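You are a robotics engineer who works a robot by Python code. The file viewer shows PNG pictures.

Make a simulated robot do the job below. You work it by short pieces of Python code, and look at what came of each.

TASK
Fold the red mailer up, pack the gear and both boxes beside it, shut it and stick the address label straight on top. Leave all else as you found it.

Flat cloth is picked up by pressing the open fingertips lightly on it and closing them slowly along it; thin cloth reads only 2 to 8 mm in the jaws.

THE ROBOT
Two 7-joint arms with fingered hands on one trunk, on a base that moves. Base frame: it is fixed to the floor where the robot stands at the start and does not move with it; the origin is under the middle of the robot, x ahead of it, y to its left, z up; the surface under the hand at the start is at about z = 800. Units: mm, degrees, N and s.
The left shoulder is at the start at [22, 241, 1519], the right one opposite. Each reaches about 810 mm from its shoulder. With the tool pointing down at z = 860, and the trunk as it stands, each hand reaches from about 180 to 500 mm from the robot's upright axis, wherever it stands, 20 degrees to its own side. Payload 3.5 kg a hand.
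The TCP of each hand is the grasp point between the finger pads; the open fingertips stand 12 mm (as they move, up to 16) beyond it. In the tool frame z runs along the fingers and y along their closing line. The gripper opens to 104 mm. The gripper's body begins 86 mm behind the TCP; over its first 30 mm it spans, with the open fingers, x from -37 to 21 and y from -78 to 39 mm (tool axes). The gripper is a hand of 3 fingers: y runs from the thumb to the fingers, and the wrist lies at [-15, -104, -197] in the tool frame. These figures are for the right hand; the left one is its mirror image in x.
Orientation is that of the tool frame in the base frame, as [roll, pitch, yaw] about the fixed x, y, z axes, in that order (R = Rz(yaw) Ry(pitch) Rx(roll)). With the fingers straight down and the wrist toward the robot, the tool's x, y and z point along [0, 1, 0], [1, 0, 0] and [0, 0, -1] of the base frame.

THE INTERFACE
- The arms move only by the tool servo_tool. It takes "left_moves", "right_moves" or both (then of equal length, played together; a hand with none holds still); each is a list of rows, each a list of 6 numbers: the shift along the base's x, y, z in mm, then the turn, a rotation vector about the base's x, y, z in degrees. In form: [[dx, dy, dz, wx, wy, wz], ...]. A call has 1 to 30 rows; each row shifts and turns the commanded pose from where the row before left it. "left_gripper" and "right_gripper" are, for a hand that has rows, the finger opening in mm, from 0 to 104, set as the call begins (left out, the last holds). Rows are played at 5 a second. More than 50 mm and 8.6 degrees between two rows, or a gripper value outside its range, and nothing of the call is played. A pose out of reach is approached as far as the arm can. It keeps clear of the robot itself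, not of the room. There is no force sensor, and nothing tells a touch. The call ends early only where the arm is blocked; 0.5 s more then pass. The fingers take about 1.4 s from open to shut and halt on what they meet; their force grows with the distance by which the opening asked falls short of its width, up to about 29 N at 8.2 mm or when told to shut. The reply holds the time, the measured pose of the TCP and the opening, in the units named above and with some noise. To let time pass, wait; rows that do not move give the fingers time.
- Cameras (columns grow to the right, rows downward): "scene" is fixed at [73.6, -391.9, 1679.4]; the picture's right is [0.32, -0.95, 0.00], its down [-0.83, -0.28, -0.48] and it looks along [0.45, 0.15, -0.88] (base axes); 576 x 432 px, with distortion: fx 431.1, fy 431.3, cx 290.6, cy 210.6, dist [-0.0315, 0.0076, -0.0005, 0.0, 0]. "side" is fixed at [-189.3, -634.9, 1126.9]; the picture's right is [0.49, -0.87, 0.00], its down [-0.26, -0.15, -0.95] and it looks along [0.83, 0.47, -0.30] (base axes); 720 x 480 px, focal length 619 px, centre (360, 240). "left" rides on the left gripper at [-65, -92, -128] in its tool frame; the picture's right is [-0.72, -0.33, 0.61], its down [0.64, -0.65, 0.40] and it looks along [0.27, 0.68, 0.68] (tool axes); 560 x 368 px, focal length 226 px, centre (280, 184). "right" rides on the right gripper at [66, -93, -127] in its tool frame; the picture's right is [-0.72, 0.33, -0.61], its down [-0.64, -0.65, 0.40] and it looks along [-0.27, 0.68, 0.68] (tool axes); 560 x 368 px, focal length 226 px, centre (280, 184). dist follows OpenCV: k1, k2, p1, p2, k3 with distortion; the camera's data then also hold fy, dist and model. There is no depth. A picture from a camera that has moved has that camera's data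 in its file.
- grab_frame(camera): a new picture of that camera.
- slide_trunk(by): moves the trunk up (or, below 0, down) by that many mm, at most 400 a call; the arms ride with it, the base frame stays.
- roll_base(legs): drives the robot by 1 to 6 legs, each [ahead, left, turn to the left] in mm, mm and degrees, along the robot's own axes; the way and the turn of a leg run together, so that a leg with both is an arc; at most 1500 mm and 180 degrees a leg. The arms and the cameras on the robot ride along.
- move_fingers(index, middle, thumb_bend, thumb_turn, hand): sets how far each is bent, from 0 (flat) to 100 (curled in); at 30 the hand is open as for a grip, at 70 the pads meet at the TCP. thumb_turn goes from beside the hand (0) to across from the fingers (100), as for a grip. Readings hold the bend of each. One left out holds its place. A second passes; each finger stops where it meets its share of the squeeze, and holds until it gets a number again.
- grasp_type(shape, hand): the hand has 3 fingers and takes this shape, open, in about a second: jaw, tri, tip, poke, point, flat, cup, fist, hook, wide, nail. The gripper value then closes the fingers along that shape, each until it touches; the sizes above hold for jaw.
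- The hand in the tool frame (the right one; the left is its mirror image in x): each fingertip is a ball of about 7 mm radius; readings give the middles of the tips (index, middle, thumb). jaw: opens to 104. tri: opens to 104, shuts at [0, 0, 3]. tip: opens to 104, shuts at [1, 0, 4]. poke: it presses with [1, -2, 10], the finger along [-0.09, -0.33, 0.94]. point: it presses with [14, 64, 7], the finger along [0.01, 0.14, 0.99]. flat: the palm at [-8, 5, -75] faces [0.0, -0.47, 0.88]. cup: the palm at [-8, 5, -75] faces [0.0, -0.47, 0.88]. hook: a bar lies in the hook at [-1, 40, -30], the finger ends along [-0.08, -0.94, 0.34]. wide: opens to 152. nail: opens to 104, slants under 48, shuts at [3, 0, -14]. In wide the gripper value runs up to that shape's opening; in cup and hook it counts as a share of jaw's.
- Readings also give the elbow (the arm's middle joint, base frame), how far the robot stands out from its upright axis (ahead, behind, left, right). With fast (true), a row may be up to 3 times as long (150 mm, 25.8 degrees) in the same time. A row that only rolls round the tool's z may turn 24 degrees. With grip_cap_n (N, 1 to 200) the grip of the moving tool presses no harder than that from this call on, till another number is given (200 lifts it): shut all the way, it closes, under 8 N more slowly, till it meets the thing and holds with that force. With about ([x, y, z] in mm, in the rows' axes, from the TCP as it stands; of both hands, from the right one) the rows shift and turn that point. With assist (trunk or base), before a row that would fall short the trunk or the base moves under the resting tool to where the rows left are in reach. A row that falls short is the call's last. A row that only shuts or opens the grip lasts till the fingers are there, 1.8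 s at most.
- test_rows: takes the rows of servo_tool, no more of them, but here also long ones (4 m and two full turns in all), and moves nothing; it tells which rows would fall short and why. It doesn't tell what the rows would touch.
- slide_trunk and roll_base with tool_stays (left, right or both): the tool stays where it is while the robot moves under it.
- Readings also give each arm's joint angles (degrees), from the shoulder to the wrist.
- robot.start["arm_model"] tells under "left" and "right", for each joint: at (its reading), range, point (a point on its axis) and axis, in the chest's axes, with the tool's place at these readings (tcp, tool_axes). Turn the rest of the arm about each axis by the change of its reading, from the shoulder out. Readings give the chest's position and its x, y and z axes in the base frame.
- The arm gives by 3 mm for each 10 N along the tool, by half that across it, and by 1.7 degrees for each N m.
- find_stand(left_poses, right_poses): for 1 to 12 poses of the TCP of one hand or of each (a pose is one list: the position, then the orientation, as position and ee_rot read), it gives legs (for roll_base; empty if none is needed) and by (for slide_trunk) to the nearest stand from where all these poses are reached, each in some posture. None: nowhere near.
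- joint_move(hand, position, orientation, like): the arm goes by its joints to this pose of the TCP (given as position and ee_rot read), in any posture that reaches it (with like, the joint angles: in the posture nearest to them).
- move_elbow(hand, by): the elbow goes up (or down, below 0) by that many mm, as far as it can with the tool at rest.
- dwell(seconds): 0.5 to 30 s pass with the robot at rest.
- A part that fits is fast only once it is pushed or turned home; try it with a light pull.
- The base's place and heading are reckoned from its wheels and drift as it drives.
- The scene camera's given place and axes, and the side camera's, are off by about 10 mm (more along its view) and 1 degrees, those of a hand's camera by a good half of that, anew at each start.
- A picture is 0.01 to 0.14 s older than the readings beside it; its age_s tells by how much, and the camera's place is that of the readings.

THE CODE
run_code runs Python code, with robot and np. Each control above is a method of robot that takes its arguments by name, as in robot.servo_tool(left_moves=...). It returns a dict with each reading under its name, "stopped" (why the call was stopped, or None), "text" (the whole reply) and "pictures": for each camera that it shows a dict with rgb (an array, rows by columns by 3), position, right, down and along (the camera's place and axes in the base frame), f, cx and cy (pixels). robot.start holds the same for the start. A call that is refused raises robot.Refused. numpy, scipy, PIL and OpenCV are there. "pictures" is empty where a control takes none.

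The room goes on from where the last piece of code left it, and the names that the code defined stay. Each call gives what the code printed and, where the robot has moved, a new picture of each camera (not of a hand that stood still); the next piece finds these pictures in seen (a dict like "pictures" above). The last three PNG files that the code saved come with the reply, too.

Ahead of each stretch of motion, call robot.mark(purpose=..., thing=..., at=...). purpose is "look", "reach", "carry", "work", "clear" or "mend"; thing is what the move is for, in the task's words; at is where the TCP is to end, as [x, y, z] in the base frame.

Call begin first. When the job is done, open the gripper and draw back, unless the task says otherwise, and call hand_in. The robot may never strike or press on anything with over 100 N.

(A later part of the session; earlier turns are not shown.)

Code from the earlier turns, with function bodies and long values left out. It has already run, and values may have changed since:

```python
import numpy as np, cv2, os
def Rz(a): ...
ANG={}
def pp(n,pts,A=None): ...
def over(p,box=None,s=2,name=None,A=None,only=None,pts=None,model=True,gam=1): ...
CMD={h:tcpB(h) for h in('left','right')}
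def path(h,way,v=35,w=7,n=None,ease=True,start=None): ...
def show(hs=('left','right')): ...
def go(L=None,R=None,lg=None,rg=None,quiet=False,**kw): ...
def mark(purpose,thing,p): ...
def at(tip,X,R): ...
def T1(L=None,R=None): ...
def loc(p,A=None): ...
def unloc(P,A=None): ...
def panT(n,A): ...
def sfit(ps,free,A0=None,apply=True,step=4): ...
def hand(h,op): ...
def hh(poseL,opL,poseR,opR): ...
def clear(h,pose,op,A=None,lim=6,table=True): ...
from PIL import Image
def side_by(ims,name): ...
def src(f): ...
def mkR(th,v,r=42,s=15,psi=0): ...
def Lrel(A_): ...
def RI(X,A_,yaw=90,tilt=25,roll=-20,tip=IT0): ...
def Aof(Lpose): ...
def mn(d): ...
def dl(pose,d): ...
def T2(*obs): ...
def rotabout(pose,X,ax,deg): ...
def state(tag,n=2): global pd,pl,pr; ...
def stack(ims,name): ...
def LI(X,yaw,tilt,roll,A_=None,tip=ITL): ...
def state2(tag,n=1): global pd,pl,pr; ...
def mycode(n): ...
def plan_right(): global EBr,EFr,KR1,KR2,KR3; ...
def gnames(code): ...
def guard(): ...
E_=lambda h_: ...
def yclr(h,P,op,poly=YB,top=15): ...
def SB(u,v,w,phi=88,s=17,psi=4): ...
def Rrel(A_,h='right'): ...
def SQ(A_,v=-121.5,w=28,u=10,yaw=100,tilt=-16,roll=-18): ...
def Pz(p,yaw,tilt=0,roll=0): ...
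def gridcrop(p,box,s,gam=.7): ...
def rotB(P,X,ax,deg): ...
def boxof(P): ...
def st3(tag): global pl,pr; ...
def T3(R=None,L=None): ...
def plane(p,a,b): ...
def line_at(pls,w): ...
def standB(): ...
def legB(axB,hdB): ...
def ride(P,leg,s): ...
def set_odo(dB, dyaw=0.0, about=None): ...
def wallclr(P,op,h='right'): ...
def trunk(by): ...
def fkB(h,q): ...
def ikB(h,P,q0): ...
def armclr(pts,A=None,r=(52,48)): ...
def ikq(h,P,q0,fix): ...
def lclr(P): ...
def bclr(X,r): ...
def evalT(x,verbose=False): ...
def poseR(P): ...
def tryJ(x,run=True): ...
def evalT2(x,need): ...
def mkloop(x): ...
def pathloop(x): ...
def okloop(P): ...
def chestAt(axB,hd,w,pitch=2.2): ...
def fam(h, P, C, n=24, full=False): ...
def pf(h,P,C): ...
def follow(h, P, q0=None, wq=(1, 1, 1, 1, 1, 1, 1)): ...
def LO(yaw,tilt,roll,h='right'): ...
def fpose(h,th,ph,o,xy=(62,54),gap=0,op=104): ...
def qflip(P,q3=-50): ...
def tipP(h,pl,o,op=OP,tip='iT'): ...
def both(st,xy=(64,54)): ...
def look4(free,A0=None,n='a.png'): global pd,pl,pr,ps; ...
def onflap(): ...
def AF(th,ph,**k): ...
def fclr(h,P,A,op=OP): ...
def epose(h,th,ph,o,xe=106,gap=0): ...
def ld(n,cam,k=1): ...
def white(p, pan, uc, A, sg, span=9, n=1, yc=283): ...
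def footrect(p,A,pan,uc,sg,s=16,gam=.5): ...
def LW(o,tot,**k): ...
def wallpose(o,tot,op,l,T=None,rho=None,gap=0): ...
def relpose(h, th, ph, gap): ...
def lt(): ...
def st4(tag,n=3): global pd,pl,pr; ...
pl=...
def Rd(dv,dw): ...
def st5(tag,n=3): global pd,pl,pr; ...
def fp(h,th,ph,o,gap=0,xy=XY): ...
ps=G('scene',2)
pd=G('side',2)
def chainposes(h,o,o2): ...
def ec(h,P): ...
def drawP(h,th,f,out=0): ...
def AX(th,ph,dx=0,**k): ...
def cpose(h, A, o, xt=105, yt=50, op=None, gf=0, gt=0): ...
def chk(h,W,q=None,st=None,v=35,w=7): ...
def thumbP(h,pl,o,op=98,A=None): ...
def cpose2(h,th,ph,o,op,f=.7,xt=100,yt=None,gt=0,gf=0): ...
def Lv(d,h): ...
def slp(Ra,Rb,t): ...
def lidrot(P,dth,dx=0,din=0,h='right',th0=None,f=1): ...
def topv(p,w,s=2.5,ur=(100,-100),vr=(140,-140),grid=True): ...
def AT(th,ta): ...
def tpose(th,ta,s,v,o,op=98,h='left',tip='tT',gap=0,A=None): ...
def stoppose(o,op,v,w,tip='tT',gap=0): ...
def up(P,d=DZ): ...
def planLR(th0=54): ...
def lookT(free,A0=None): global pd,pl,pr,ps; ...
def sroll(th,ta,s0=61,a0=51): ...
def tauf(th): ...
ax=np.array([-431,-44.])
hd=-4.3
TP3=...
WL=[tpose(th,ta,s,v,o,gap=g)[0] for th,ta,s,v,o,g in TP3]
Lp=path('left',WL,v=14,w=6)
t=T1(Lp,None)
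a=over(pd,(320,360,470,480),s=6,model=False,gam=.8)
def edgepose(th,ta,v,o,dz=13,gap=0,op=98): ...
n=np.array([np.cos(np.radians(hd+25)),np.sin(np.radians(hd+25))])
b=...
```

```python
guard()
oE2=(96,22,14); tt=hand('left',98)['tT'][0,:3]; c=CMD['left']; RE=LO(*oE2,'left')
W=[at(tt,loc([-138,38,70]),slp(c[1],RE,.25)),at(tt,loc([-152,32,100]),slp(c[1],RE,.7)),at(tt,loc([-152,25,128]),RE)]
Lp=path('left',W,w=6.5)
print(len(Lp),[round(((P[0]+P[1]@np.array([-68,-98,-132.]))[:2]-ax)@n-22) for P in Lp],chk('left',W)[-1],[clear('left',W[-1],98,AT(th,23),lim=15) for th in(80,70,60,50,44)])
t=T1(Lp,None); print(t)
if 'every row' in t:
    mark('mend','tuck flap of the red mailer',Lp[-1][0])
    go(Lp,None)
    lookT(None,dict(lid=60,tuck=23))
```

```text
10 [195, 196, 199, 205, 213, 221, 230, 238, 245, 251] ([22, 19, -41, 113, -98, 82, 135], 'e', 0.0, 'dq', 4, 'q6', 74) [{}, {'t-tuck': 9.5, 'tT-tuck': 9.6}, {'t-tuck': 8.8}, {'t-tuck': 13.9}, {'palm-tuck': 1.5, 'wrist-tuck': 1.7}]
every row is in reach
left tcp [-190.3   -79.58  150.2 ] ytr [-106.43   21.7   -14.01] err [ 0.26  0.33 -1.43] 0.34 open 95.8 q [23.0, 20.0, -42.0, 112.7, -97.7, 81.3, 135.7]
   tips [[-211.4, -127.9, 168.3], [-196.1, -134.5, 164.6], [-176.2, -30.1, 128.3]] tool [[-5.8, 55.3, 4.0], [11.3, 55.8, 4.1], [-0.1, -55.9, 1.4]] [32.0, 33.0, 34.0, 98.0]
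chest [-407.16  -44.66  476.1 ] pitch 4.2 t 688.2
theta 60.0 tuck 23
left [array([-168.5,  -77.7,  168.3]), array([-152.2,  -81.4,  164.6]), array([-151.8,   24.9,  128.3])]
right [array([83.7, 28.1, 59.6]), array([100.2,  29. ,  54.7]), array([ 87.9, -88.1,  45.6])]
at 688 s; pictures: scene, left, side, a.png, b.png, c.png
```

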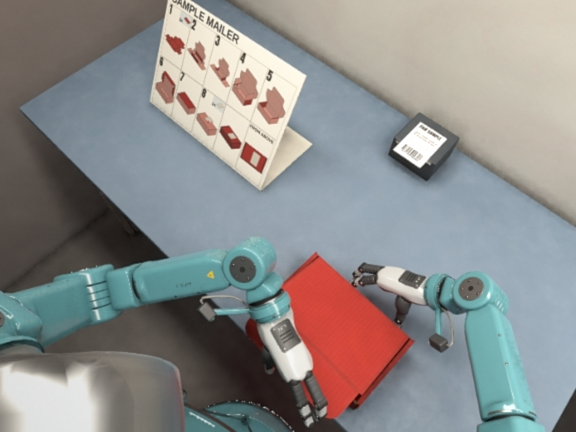

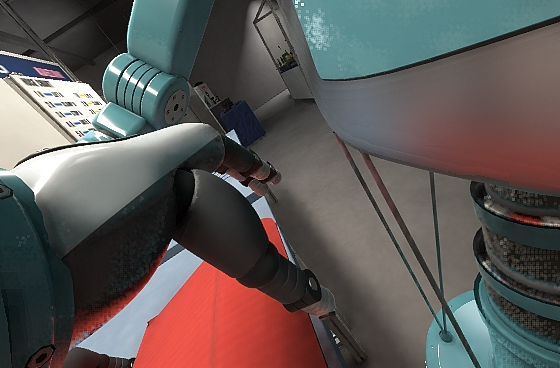

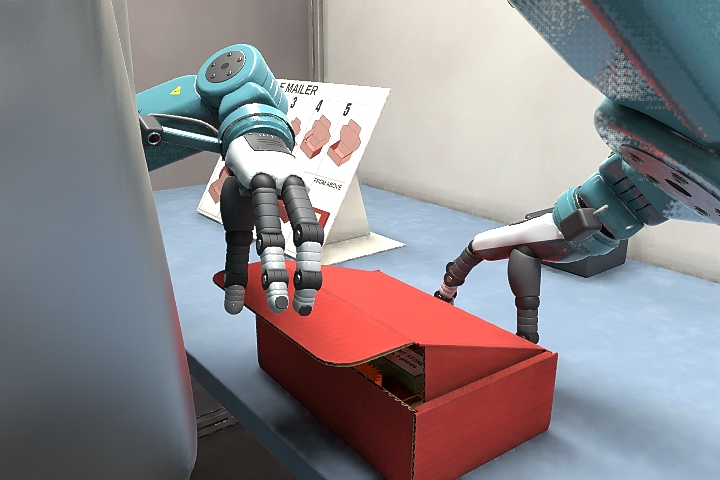

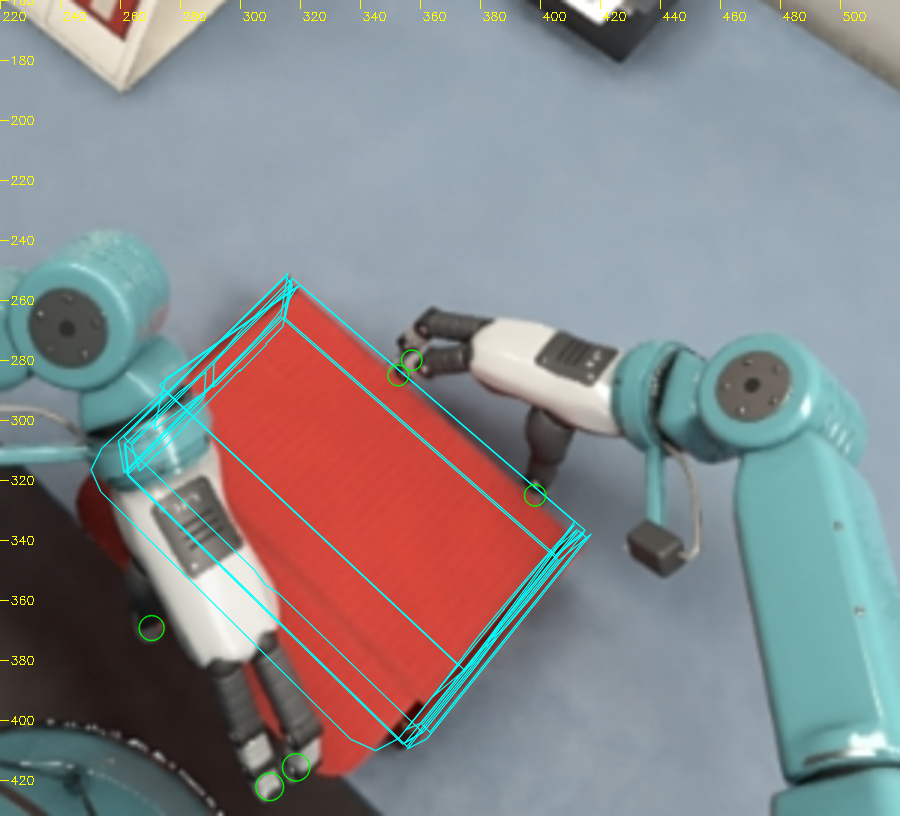

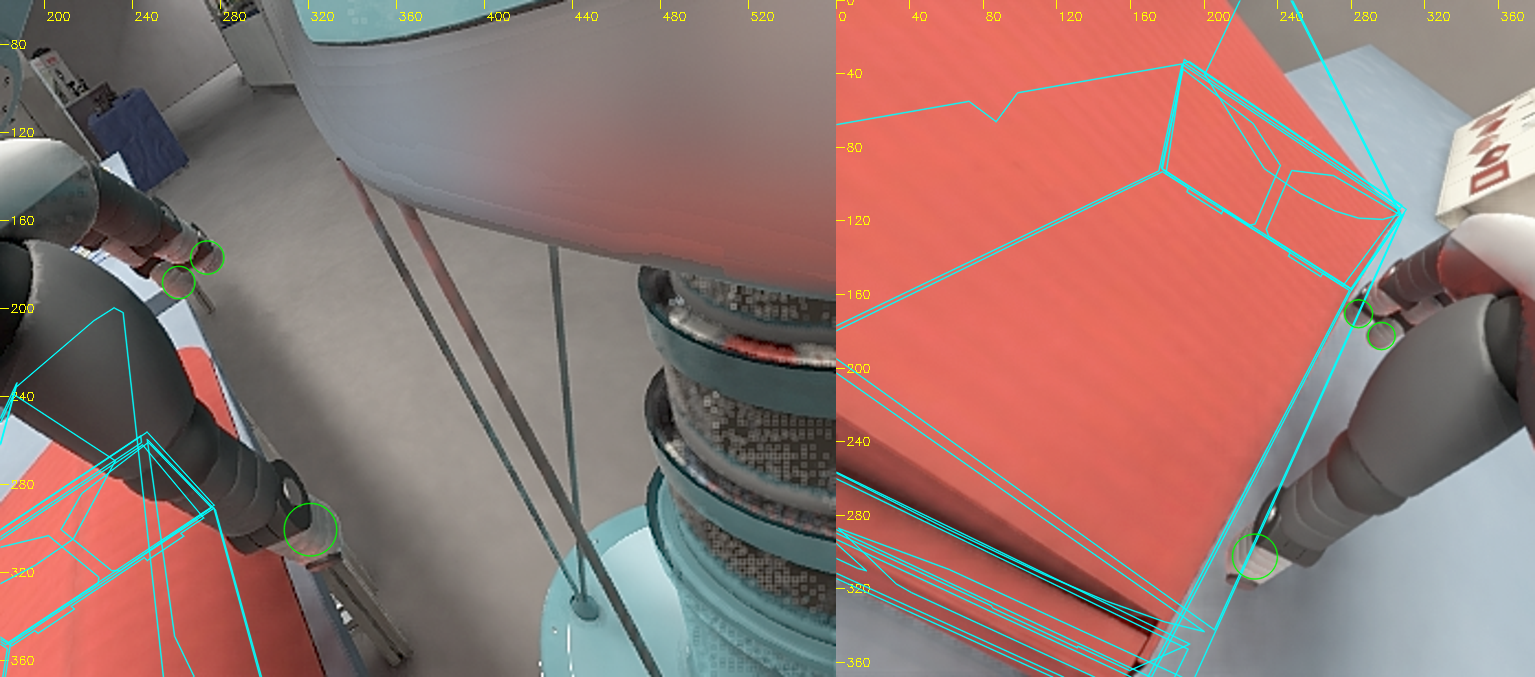

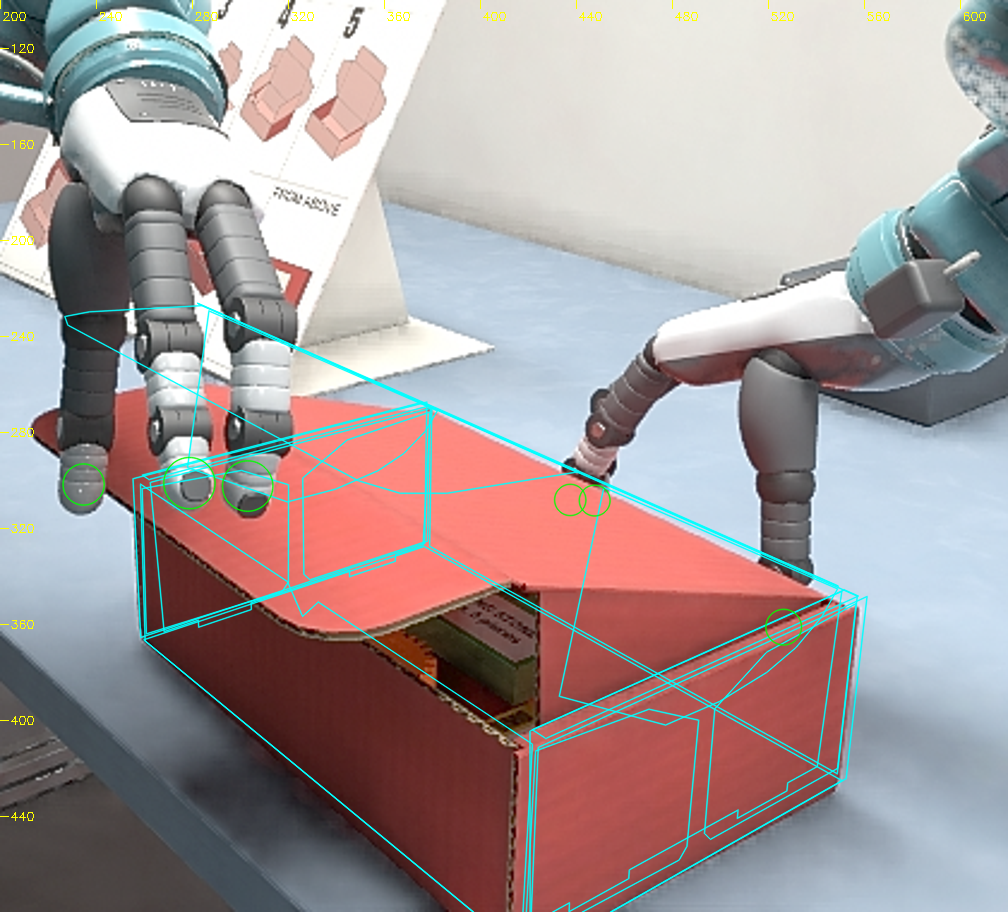

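```python
guard()
lookT(['du','dv','yaw','lid','tuck'],dict(du=-36,dv=-84,yaw=-11.5,lid=72,tuck=17))
print(unloc(pp('tuck',[[379,0,0]])[0]).round(1),unloc(pp('tuck',[[309.5,0,0]])[0]).round(1))
```

```text
{'du': -36.5, 'dv': -82.9, 'yaw': -12.2, 'lid': 72.0, 'tuck': 20.7} cost 1362 -> 930
theta 72.0 tuck 20.7
left [array([-161.5,  -80.9,  168.3]), array([-145.1,  -84.2,  164.6]), array([-147.7,   22.1,  128.3])]
right [array([87.7, 31.9, 59.6]), array([104.2,  33.3,  54.7]), array([ 95.1, -84.1,  45.6])]
[-136.4   -0.   121.6] [-67.    0.  124.8]
at 688 s; pictures: a.png, b.png, c.png
```

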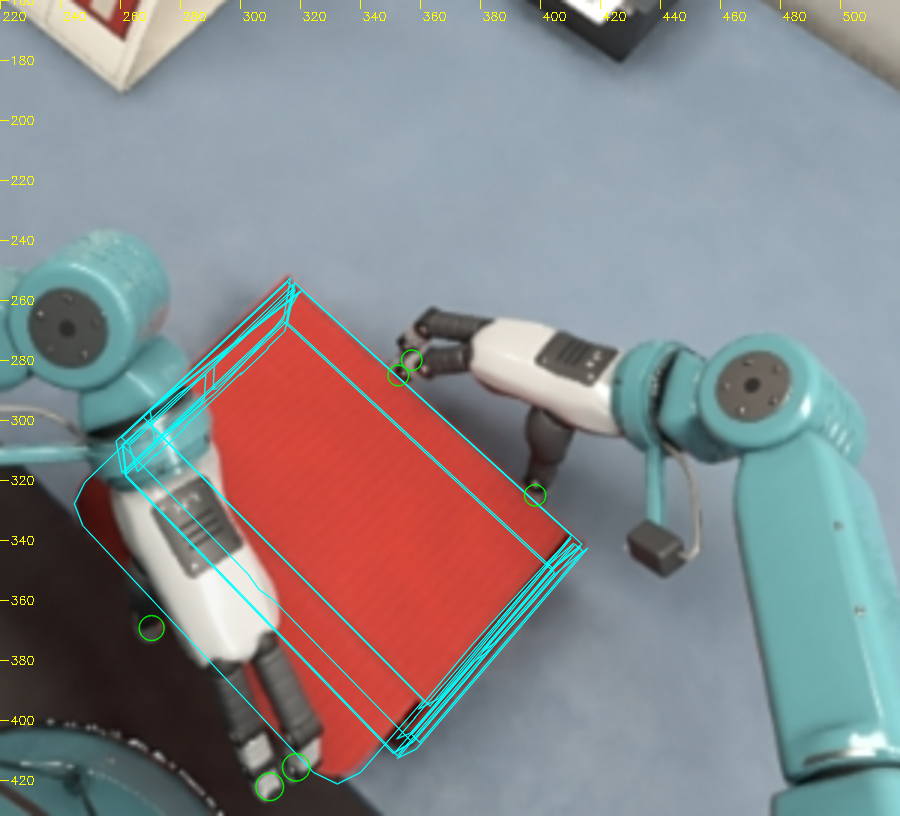

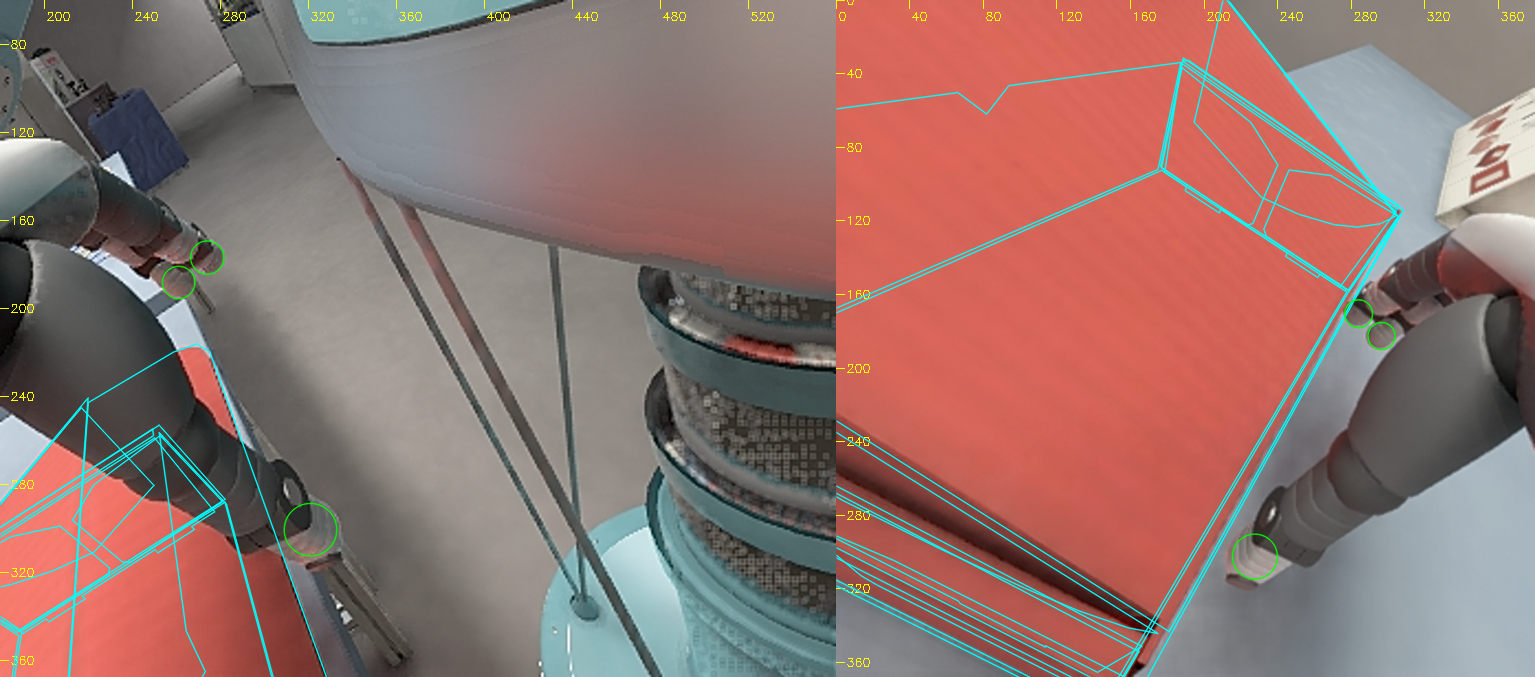

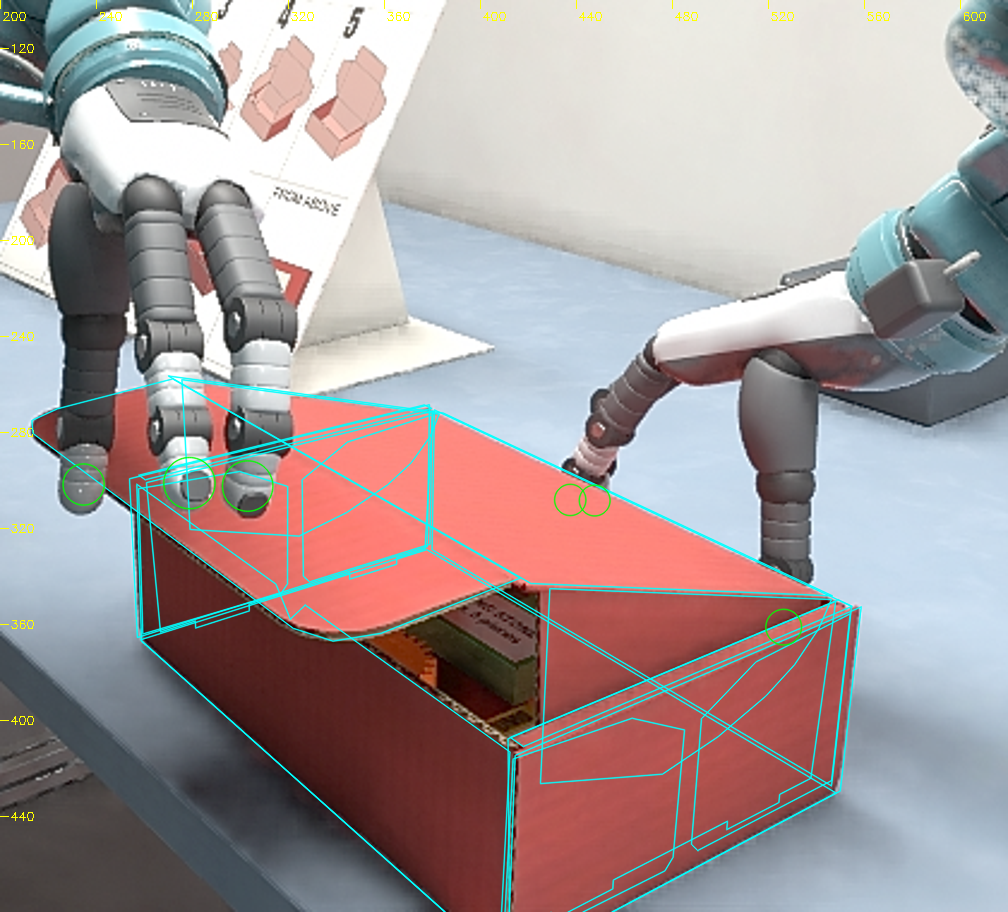

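```python
guard()
y0=dict(du=ANG['du'],dv=ANG['dv'],yaw=ANG['yaw'])
P0=edgepose(72,21,20,(95,22,14),dz=14,gap=3.5)[0]
# the mailer will settle against both points of the stop
ANG.update(du=-34.3,dv=-83.5,yaw=-10.3)
EP=[(66.5,40,14),(60,55,14),(55,72,13),(53,88,11),(52,99,9)]
W=[edgepose(th,ta,18,(96,22,ro),dz=13)[0] for th,ta,ro in EP]
for (th,ta,ro),P in zip(EP,W): print(th,ta,unloc(P[0]+P[1]@tt).round(),clear('left',P,98,AT(th,ta),lim=10),hh(P,98,CMD['right'],104))
Lp=path('left',[P0],n=3); Lp+=path('left',W[:3],n=9,start=P0)
mark('work','tuck flap of the red mailer',Lp[-1][0])
go(Lp,None)
lookT(['du','dv','yaw','lid','tuck'],dict(lid=56,tuck=70))
```

```text
66.5 40 [-140.   15.  108.] {'t-tuck': -0.0, 'tT-tuck': 7.7} ('palm/cam', 155.1)
60 55 [-129.   15.  114.] {'t-tuck': -0.0, 'tT-tuck': 7.7} ('palm/cam', 146.8)
55 72 [-114.   15.  113.] {'t-tuck': -0.0, 'tT-tuck': 7.7} ('m/cam', 135.6)
53 88 [-99.  15. 104.] {'t-tuck': -0.0, 'tT-tuck': 7.7} ('m/cam', 122.9)
52 99 [-87.  15.  99.] {'t-tuck': -0.0, 'tT-tuck': 7.6} ('m/cam', 113.5)
left tcp [-160.96  -98.29  135.3 ] ytr [-105.84   21.85  -13.38] err [-3.12  0.22 -1.02] 0.5 open 95.8 q [26.3, 16.5, -42.9, 103.9, -98.0, 80.1, 131.6]
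   tips [[-181.6, -146.8, 153.5], [-166.1, -153.2, 149.9], [-145.6, -49.7, 112.2]] tool [[-5.8, 55.3, 4.0], [11.3, 55.8, 4.1], [2.0, -55.9, 2.1]] [32.0, 33.0, 34.0, 97.0]
chest [-407.35  -44.29  476.1 ] pitch 4.2 t 691.1
{'du': -32.6, 'dv': -87.5, 'yaw': -13.3, 'lid': 57.1, 'tuck': 62.3} cost 3887 -> 1007
theta 57.1 tuck 62.3
left [array([-131.3,  -91.9,  153.5]), array([-114.8,  -94.6,  149.9]), array([-118.7,   10.9,  112.2])]
right [array([87.1, 35.2, 59.9]), array([101.9,  39.3,  56.4]), array([ 92.3, -80.3,  48.3])]
at 695 s; pictures: scene, right, left, side, a.png, b.png, c.png
```

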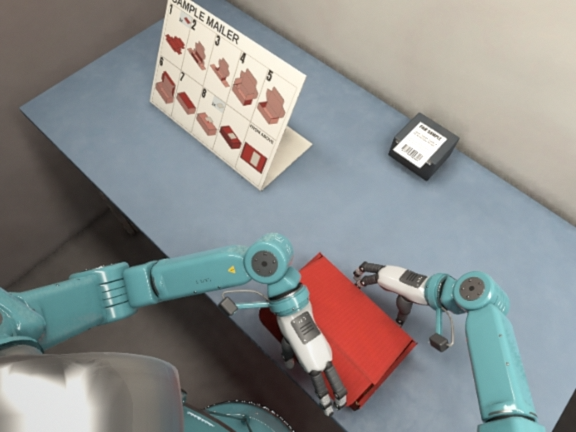

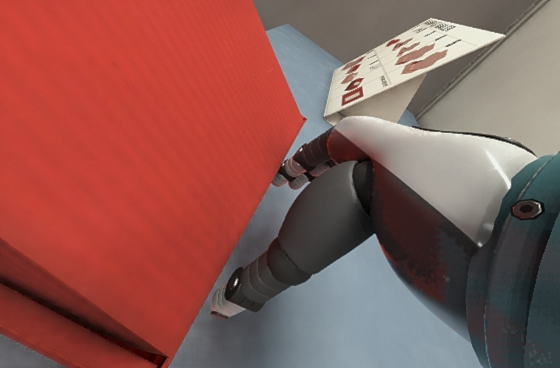

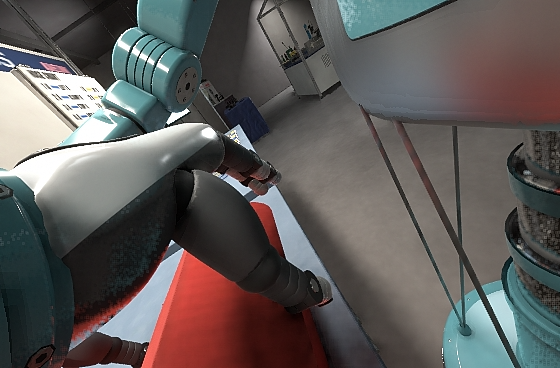

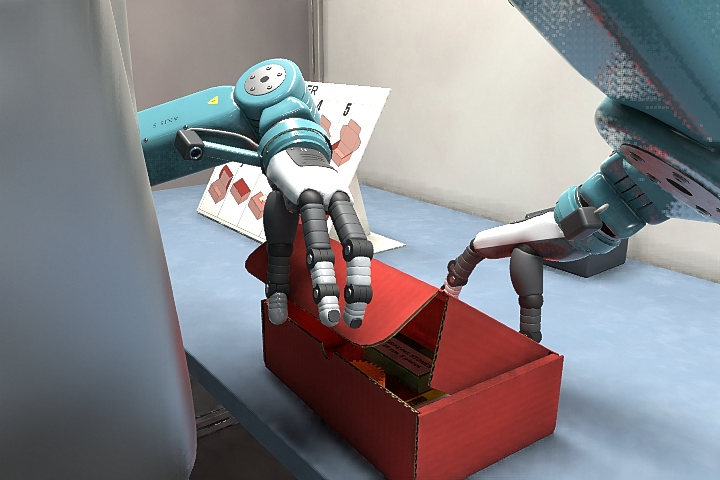

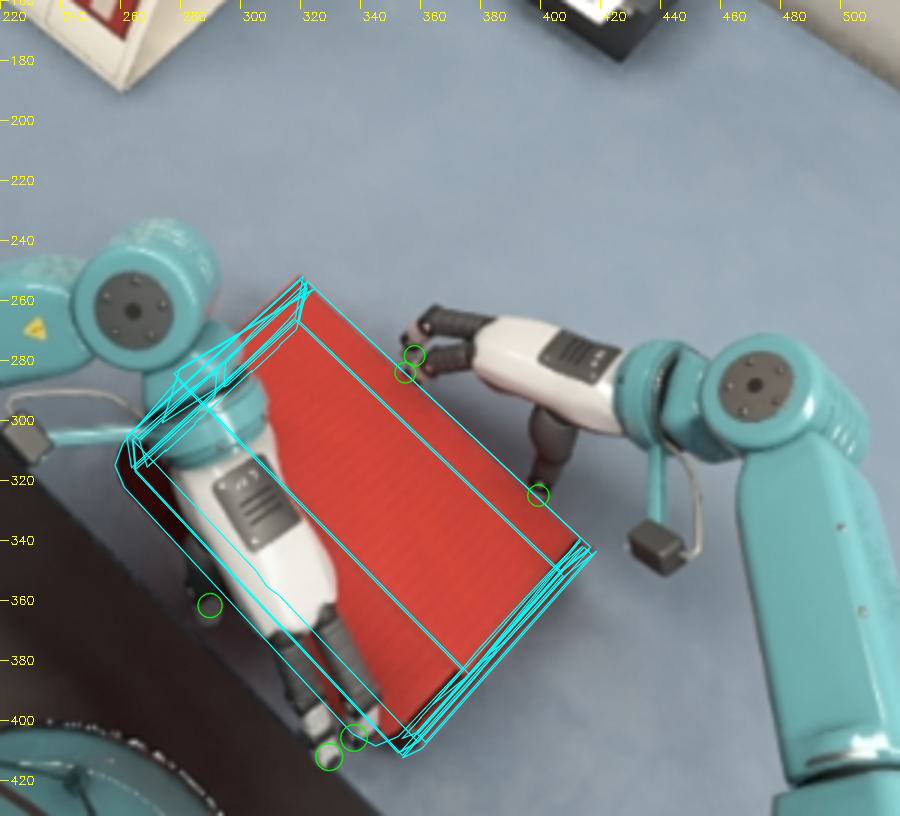

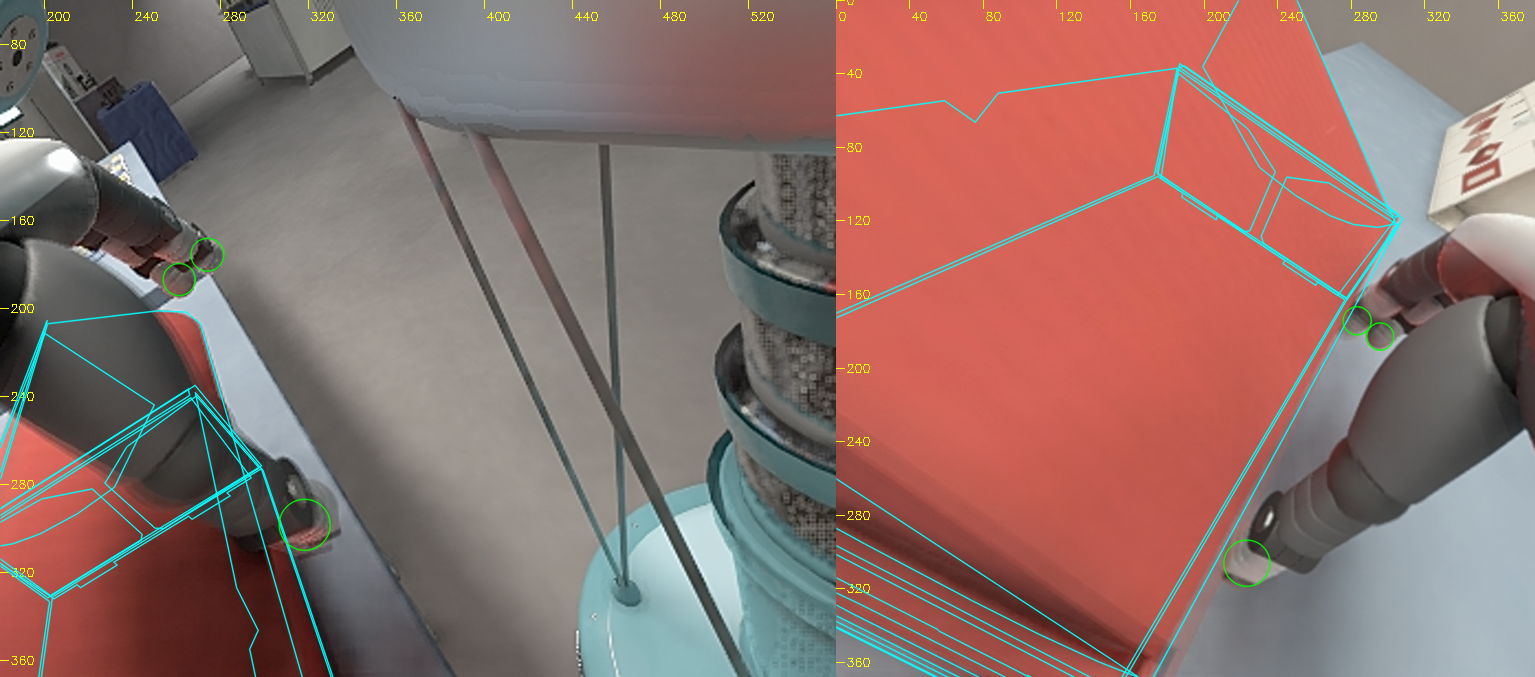

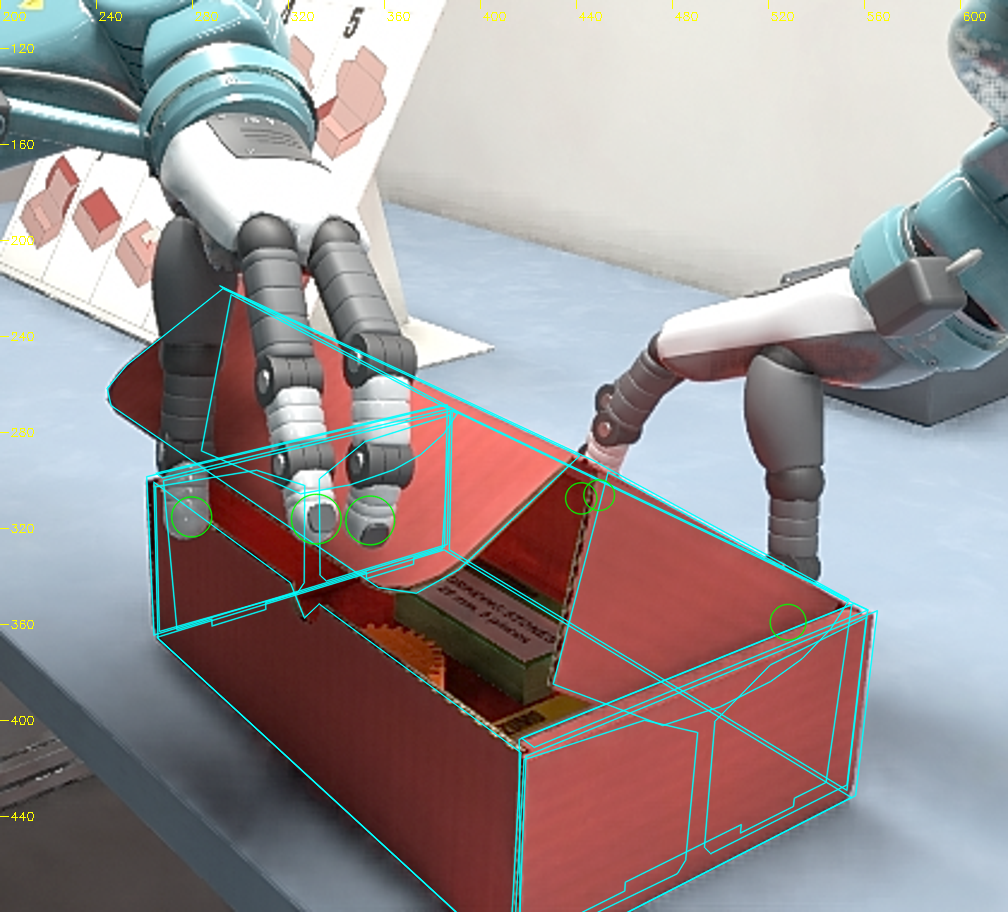

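```python
guard()
show(['right'])
tp=unloc(CMD['left'][0]+CMD['left'][1]@tt); print('cmd thumb',tp.round(1))
Pm=edgepose(57.1,62.3,14,(93,22,13),dz=13)[0]; off=unloc(CMD['left'][0]+CMD['left'][1]@tt)-unloc(Pm[0]+Pm[1]@tt); print('offset',off.round(1))
EP=[(54,76,12),(52,90,10),(50.5,103,7)]
W=[]
for th,ta,ro in EP:
    P=edgepose(th,ta,14,(94,22,ro),dz=13)[0]; print(th,ta,clear('left',P,98,AT(th,ta),lim=10),hh(P,98,CMD['right'],104))
    W.append((P[0]+Rz(ANG['yaw'])@off,P[1])); print('   ',unloc(W[-1][0]+P[1]@tt).round())
Lp=path('left',W,n=8)
mark('work','tuck flap of the red mailer',Lp[-1][0])
go(Lp,None); show(['right'])
lookT(['du','dv','yaw','lid','tuck'],dict(lid=51,tuck=101))
```

```text
right tcp [  53.38 -128.54   55.6 ] ytr [77.42  6.43 12.98] err [ 2.11  0.16 -0.09] 0.81 open 95.6 q [58.2, 17.0, -67.2, 51.8, 102.3, -62.5, -62.7]
   tips [[60.2, -73.2, 59.9], [75.5, -72.6, 56.4], [38.8, -186.8, 48.3]] tool [[4.8, 55.6, 3.1], [-10.5, 59.1, 3.6], [1.4, -60.5, 0.9]] [33.0, 30.0, 34.0, 98.0]
chest [-407.35  -44.29  476.1 ] pitch 4.2 t 691.1
cmd thumb [-117.1   12.4  112.7]
offset [ 4.9  1.7 -2.9]
54 76 {'t-tuck': -0.0, 'tT-tuck': 7.6} ('m/cam', 130.3)
    [-105.   12.  109.]
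52 90 {'t-tuck': -0.0, 'tT-tuck': 7.6} ('m/cam', 118.4)
    [-91.  12. 103.]
50.5 103 {'t-tuck': -0.0, 'tT-tuck': 7.6} ('m/cam', 106.8)
    [-76.  12.  98.]
left tcp [-121.2  -108.14  121.2 ] ytr [-106.84   21.85   -7.11] err [-2.17 -0.44 -0.17] 0.43 open 89.9 q [28.9, 14.8, -42.5, 97.2, -99.2, 77.3, 123.8]
   tips [[-142.4, -156.6, 138.8], [-126.5, -162.8, 136.9], [-109.3, -63.3, 99.9]] tool [[-5.8, 55.3, 4.0], [11.3, 55.8, 4.1], [-1.3, -50.9, 2.7]] [32.0, 33.0, 39.0, 97.0]
chest [-407.4   -44.51  476.1 ] pitch 4.2 t 697.9
right tcp [  52.89 -129.07   55.6 ] ytr [77.62  6.43 12.98] err [ 1.62 -0.37 -0.09] 0.65 open 94.9 q [58.2, 17.1, -67.2, 51.9, 102.4, -62.6, -62.9]
   tips [[55.7, -79.6, 57.7], [74.8, -73.1, 56.4], [40.6, -186.9, 46.8]] tool [[6.9, 48.8, 5.1], [-10.5, 59.1, 3.6], [-0.9, -59.7, 2.0]] [37.0, 30.0, 35.0, 98.0]
chest [-407.4   -44.51  476.1 ] pitch 4.2 t 697.9
{'du': -33.6, 'dv': -87.5, 'yaw': -13.3, 'lid': 49.9, 'tuck': 104.9} cost 2034 -> 1561
theta 49.9 tuck 104.9
left [array([-90. , -92.3, 138.8]), array([-73.2, -94.6, 136.9]), array([-79.3,   6.1,  99.9])]
right [array([85.1, 28.2, 57.7]), array([102.2,  39. ,  56.4]), array([ 95.1, -79.6,  46.8])]
at 702 s; pictures: scene, left, side, a.png, b.png, c.png
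```

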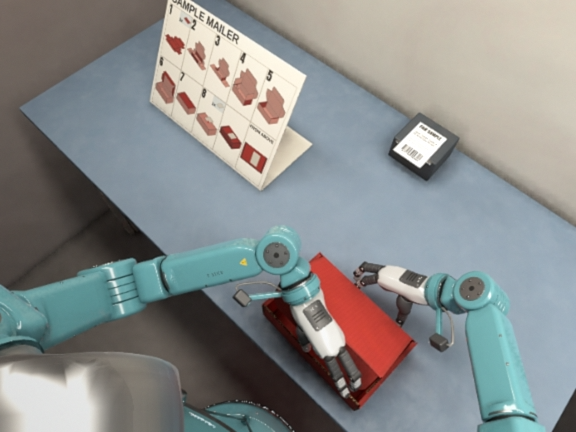

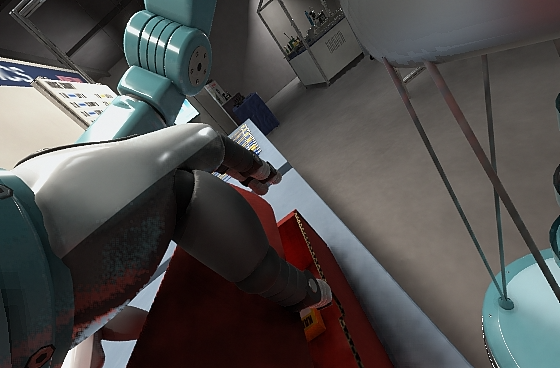

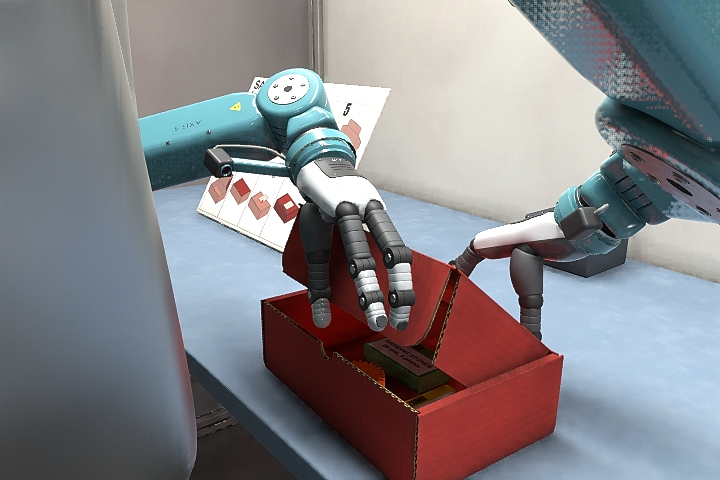

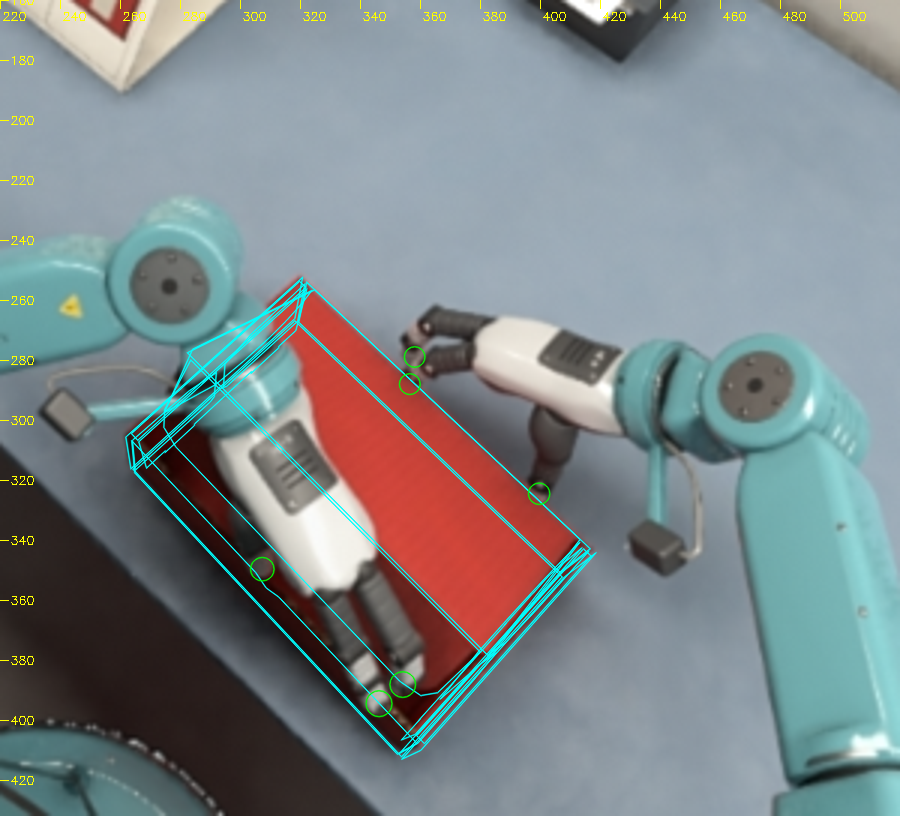

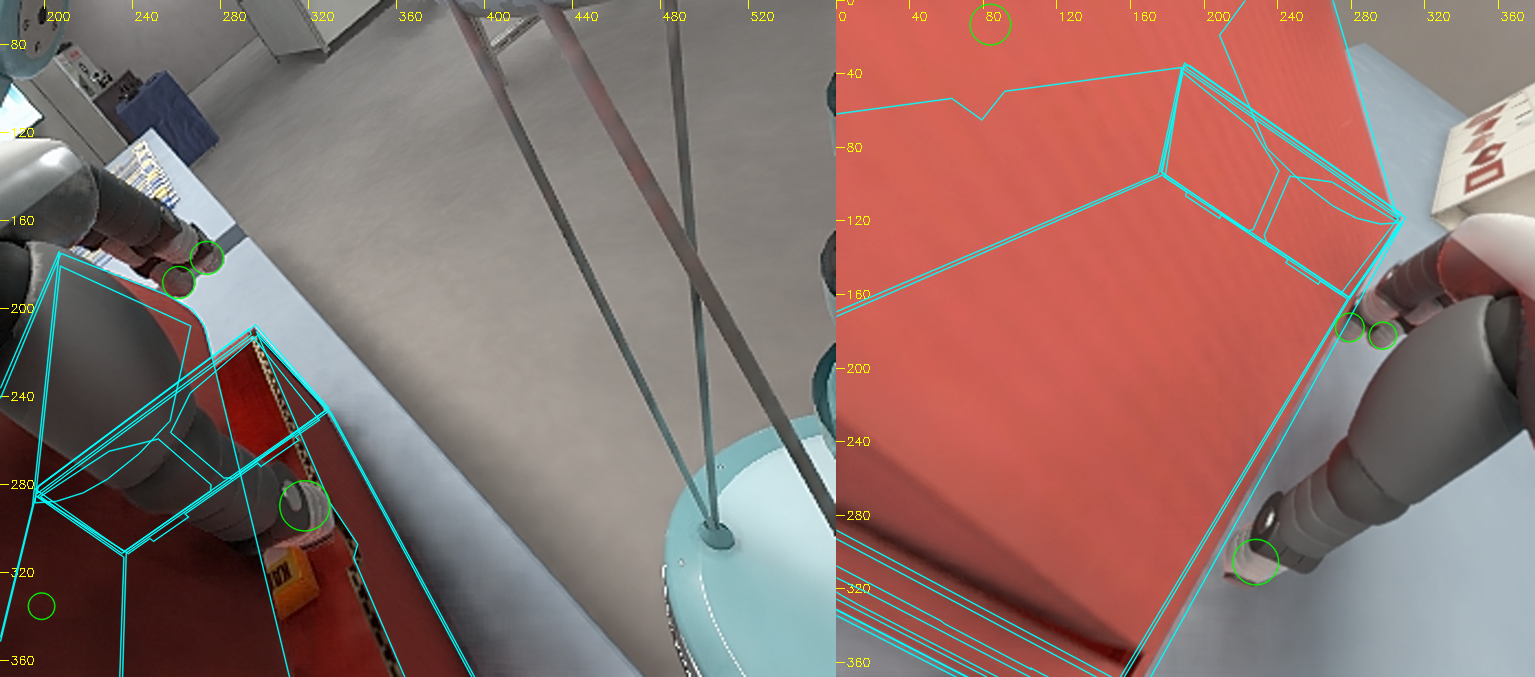

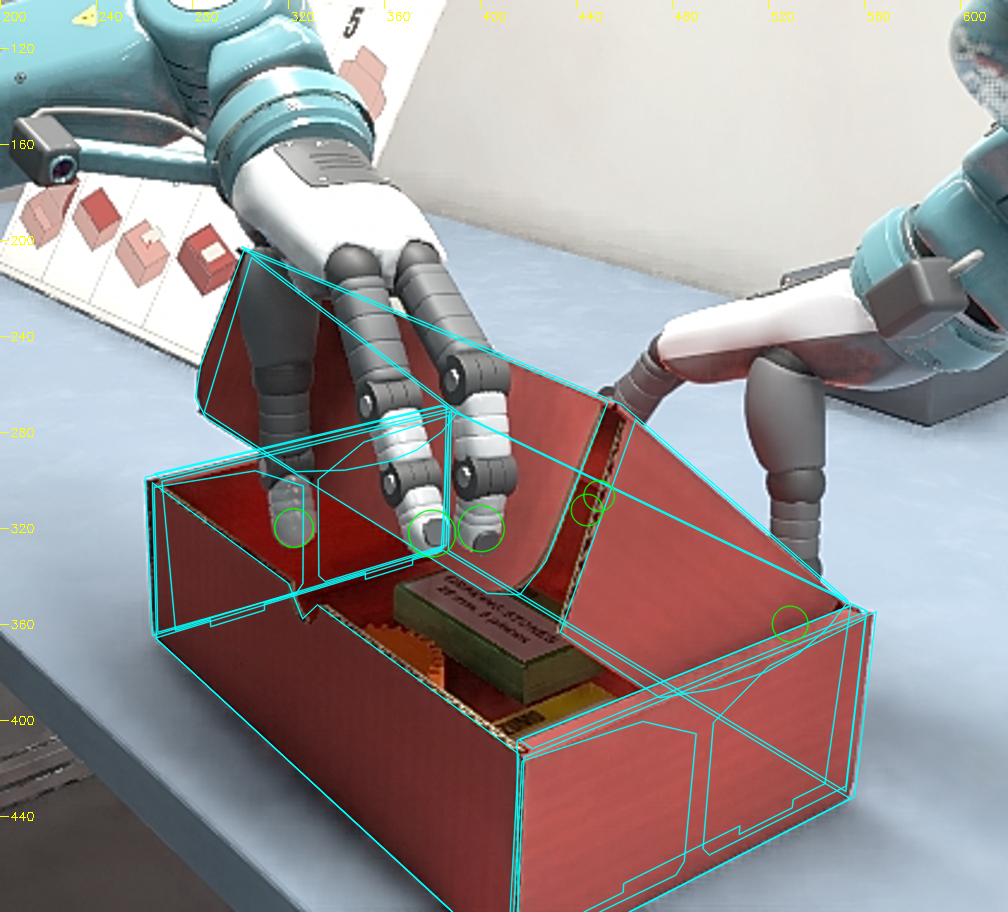

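```python
guard()
oT3=(60,31,4); vT=24; R3=LO(*oT3,'left'); c=CMD['left']
def wo(P,o): return (P[0]+Rz(ANG['yaw'])@np.array(o,float),P[1])
Wa=[wo(edgepose(51,85,15,(93,23,8),dz=13)[0],(3,0,-2)),wo(edgepose(52,66,17,(90,25,8),dz=12)[0],(-1,0,0)),wo(edgepose(52,55,20,(84,27,7),dz=7)[0],(-5,0,0))]
Wa+=[tpose(52,55,68,vT,(74,30,5),gap=9)[0],tpose(52,55,55,vT,(66,31,4),gap=7)[0]]
Lp=path('left',Wa,v=14,w=5)
n=np.array([np.cos(np.radians(hd+25)),np.sin(np.radians(hd+25))])
print(len(Lp),[round(((P[0]+P[1]@np.array([-68,-98,-132.]))[:2]-ax)@n-22) for P in Lp],chk('left',Wa)[-1])
for P in Lp: print(unloc(P[0]+P[1]@tt).round(),clear('left',P,98,AT(52,56),lim=9))
print(T1(Lp,None))
for th,ta,s in[(52,56,54),(53,70,52),(54,90,50),(55,109,47),(63,110,46),(67,108,46)]:
    P,A=tpose(th,ta,s,vT,oT3); print(th,ta,unloc(pp('tuck',[[379,0,0]],A)[0]).round(),unloc(P[0]+P[1]@tt).round(),clear('left',P,98,A,lim=12),hh(P,98,CMD['right'],104),round(((P[0]+P[1]@np.array([-68,-98,-132.]))[:2]-ax)@n-22))
```

```text
11 [288, 282, 274, 264, 255, 244, 238, 236, 232, 229, 227] ([12, 21, -30, 127, -117, 63, 150], 'e', 0.0, 'dq', 4, 'q6', 63)
[-83.  12. 101.] {'t-tuck': -13.0, 'm-tuck': -6.4, 'i-tuck': -6.1, 'iT-tuck': 1.3, 'mT-tuck': 8.4}
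[-92.  11. 107.] {'t-tuck': -10.6, 'm-tuck': -7.2, 'iT-tuck': -7.0, 'i-tuck': -2.6, 'mT-tuck': 0.2}
[-101.   11.  114.] {'t-tuck': -11.1, 'mT-tuck': -5.9, 'm-tuck': 0.4, 'iT-tuck': 1.4, 'i-tuck': 7.7}
[-111.   12.  123.] {'t-tuck': -8.7, 'mT-tuck': 6.9}
[-118.   15.  134.] {'t-tuck': -1.2}
[-123.   18.  146.] {'t-tuck': 6.4, 'tT-tuck': 7.7}
[-121.   21.  158.] {'tT-tuck': 7.5}
[-115.   23.  167.] {}
[-109.   24.  169.] {}
[-104.   24.  170.] {}
[-99.  24. 170.] {'tT-tuck': 8.4}
every row is in reach
52 56 [-108.    0.  151.] [-96.  24. 163.] {'tT-tuck': 0.4, 't-tuck': 5.7} ('mT/cam', 98.7) 218
53 70 [-102.   -0.  132.] [-92.  24. 148.] {'tT-tuck': 0.4, 't-tuck': 5.4} ('mT/cam', 92.9) 221
54 90 [-87.  -0. 111.] [-82.  24. 132.] {'tT-tuck': 0.4, 't-tuck': 4.2} ('mT/cam', 84.2) 229
55 109 [-67.   0.  98.] [-68.  24. 122.] {'tT-tuck': 0.4, 't-tuck': 2.6} ('mT/cam', 75.4) 241
63 110 [-67.   0.  77.] [-72.  24. 102.] {'tT-tuck': 0.4, 't-tuck': 1.7, 't-lid': 10.1} ('m/cam', 80.4) 237
67 108 [-69.  -0.  67.] [-75.  24.  91.] {'tT-tuck': 0.4, 't-tuck': 1.5, 'tT-F': 7.8, 't-lid': 8.6} ('m/cam', 84.3) 235
at 704 s; pictures: scene, side
```

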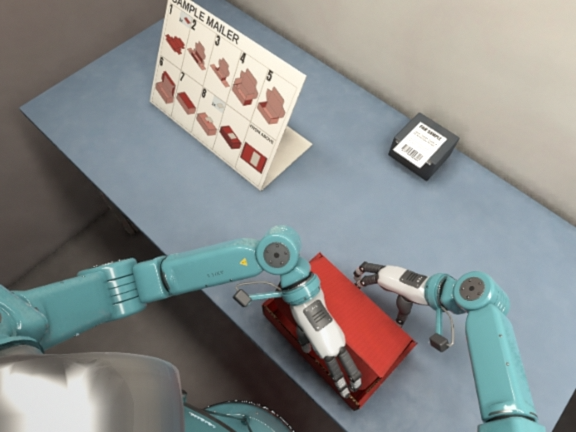

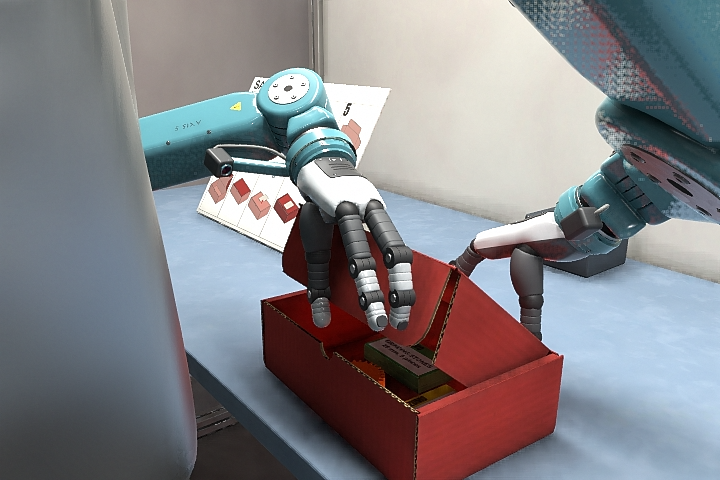

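```python
guard()
Wa[3]=tpose(52,52,69,vT,(74,30,5),gap=9)[0]; Wa[4]=tpose(52,52,55,vT,(66,31,4),gap=6)[0]; Wa[2]=wo(edgepose(52,53,20,(84,27,7),dz=7)[0],(-5,0,0))
Lp=path('left',Wa,v=14,w=5)
mark('reach','tuck flap of the red mailer',Lp[-1][0])
go(Lp,None); show(['right'])
lookT(['du','dv','yaw','lid','tuck'],dict(lid=52,tuck=54))
```

```text
left tcp [-115.52  -88.39  202.9 ] ytr [-79.12  30.74  -4.07] err [-0.41 -0.21 -0.79] 0.31 open 97.7 q [12.3, 20.9, -30.5, 127.5, -117.5, 62.8, 150.3]
   tips [[-112.2, -138.0, 228.1], [-95.2, -135.9, 227.2], [-125.1, -41.0, 171.7]] tool [[-5.8, 55.3, 4.0], [11.3, 55.8, 4.1], [-0.3, -57.5, 2.1]] [32.0, 33.0, 32.0, 97.0]
chest [-408.16  -45.2   478.5 ] pitch 4.2 t 707.7
right tcp [  51.74 -129.85   54.2 ] ytr [78.03  6.33 13.08] err [ 0.48 -1.16 -1.49] 0.35 open 95.0 q [58.1, 16.9, -67.3, 51.6, 102.4, -62.9, -63.3]
   tips [[56.8, -79.7, 56.5], [73.3, -73.7, 54.9], [39.9, -187.8, 45.5]] tool [[4.6, 50.1, 4.4], [-10.5, 59.1, 3.6], [-0.9, -59.7, 2.0]] [36.0, 30.0, 35.0, 98.0]
chest [-408.16  -45.2   478.5 ] pitch 4.2 t 707.7
{'du': -35.3, 'dv': -86.4, 'yaw': -13.0, 'lid': 50.0, 'tuck': 59.1} cost 2808 -> 1104
theta 50.0 tuck 59.1
left [array([-63.3, -67.5, 228.1]), array([-47.2, -61.6, 227.2]), array([-97.6,  24.1, 171.7])]
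right [array([88.3, 27.2, 56.5]), array([103. ,  36.7,  54.9]), array([ 96.1, -81.9,  45.5])]
at 712 s; pictures: scene, left, side, a.png, b.png, c.png
```

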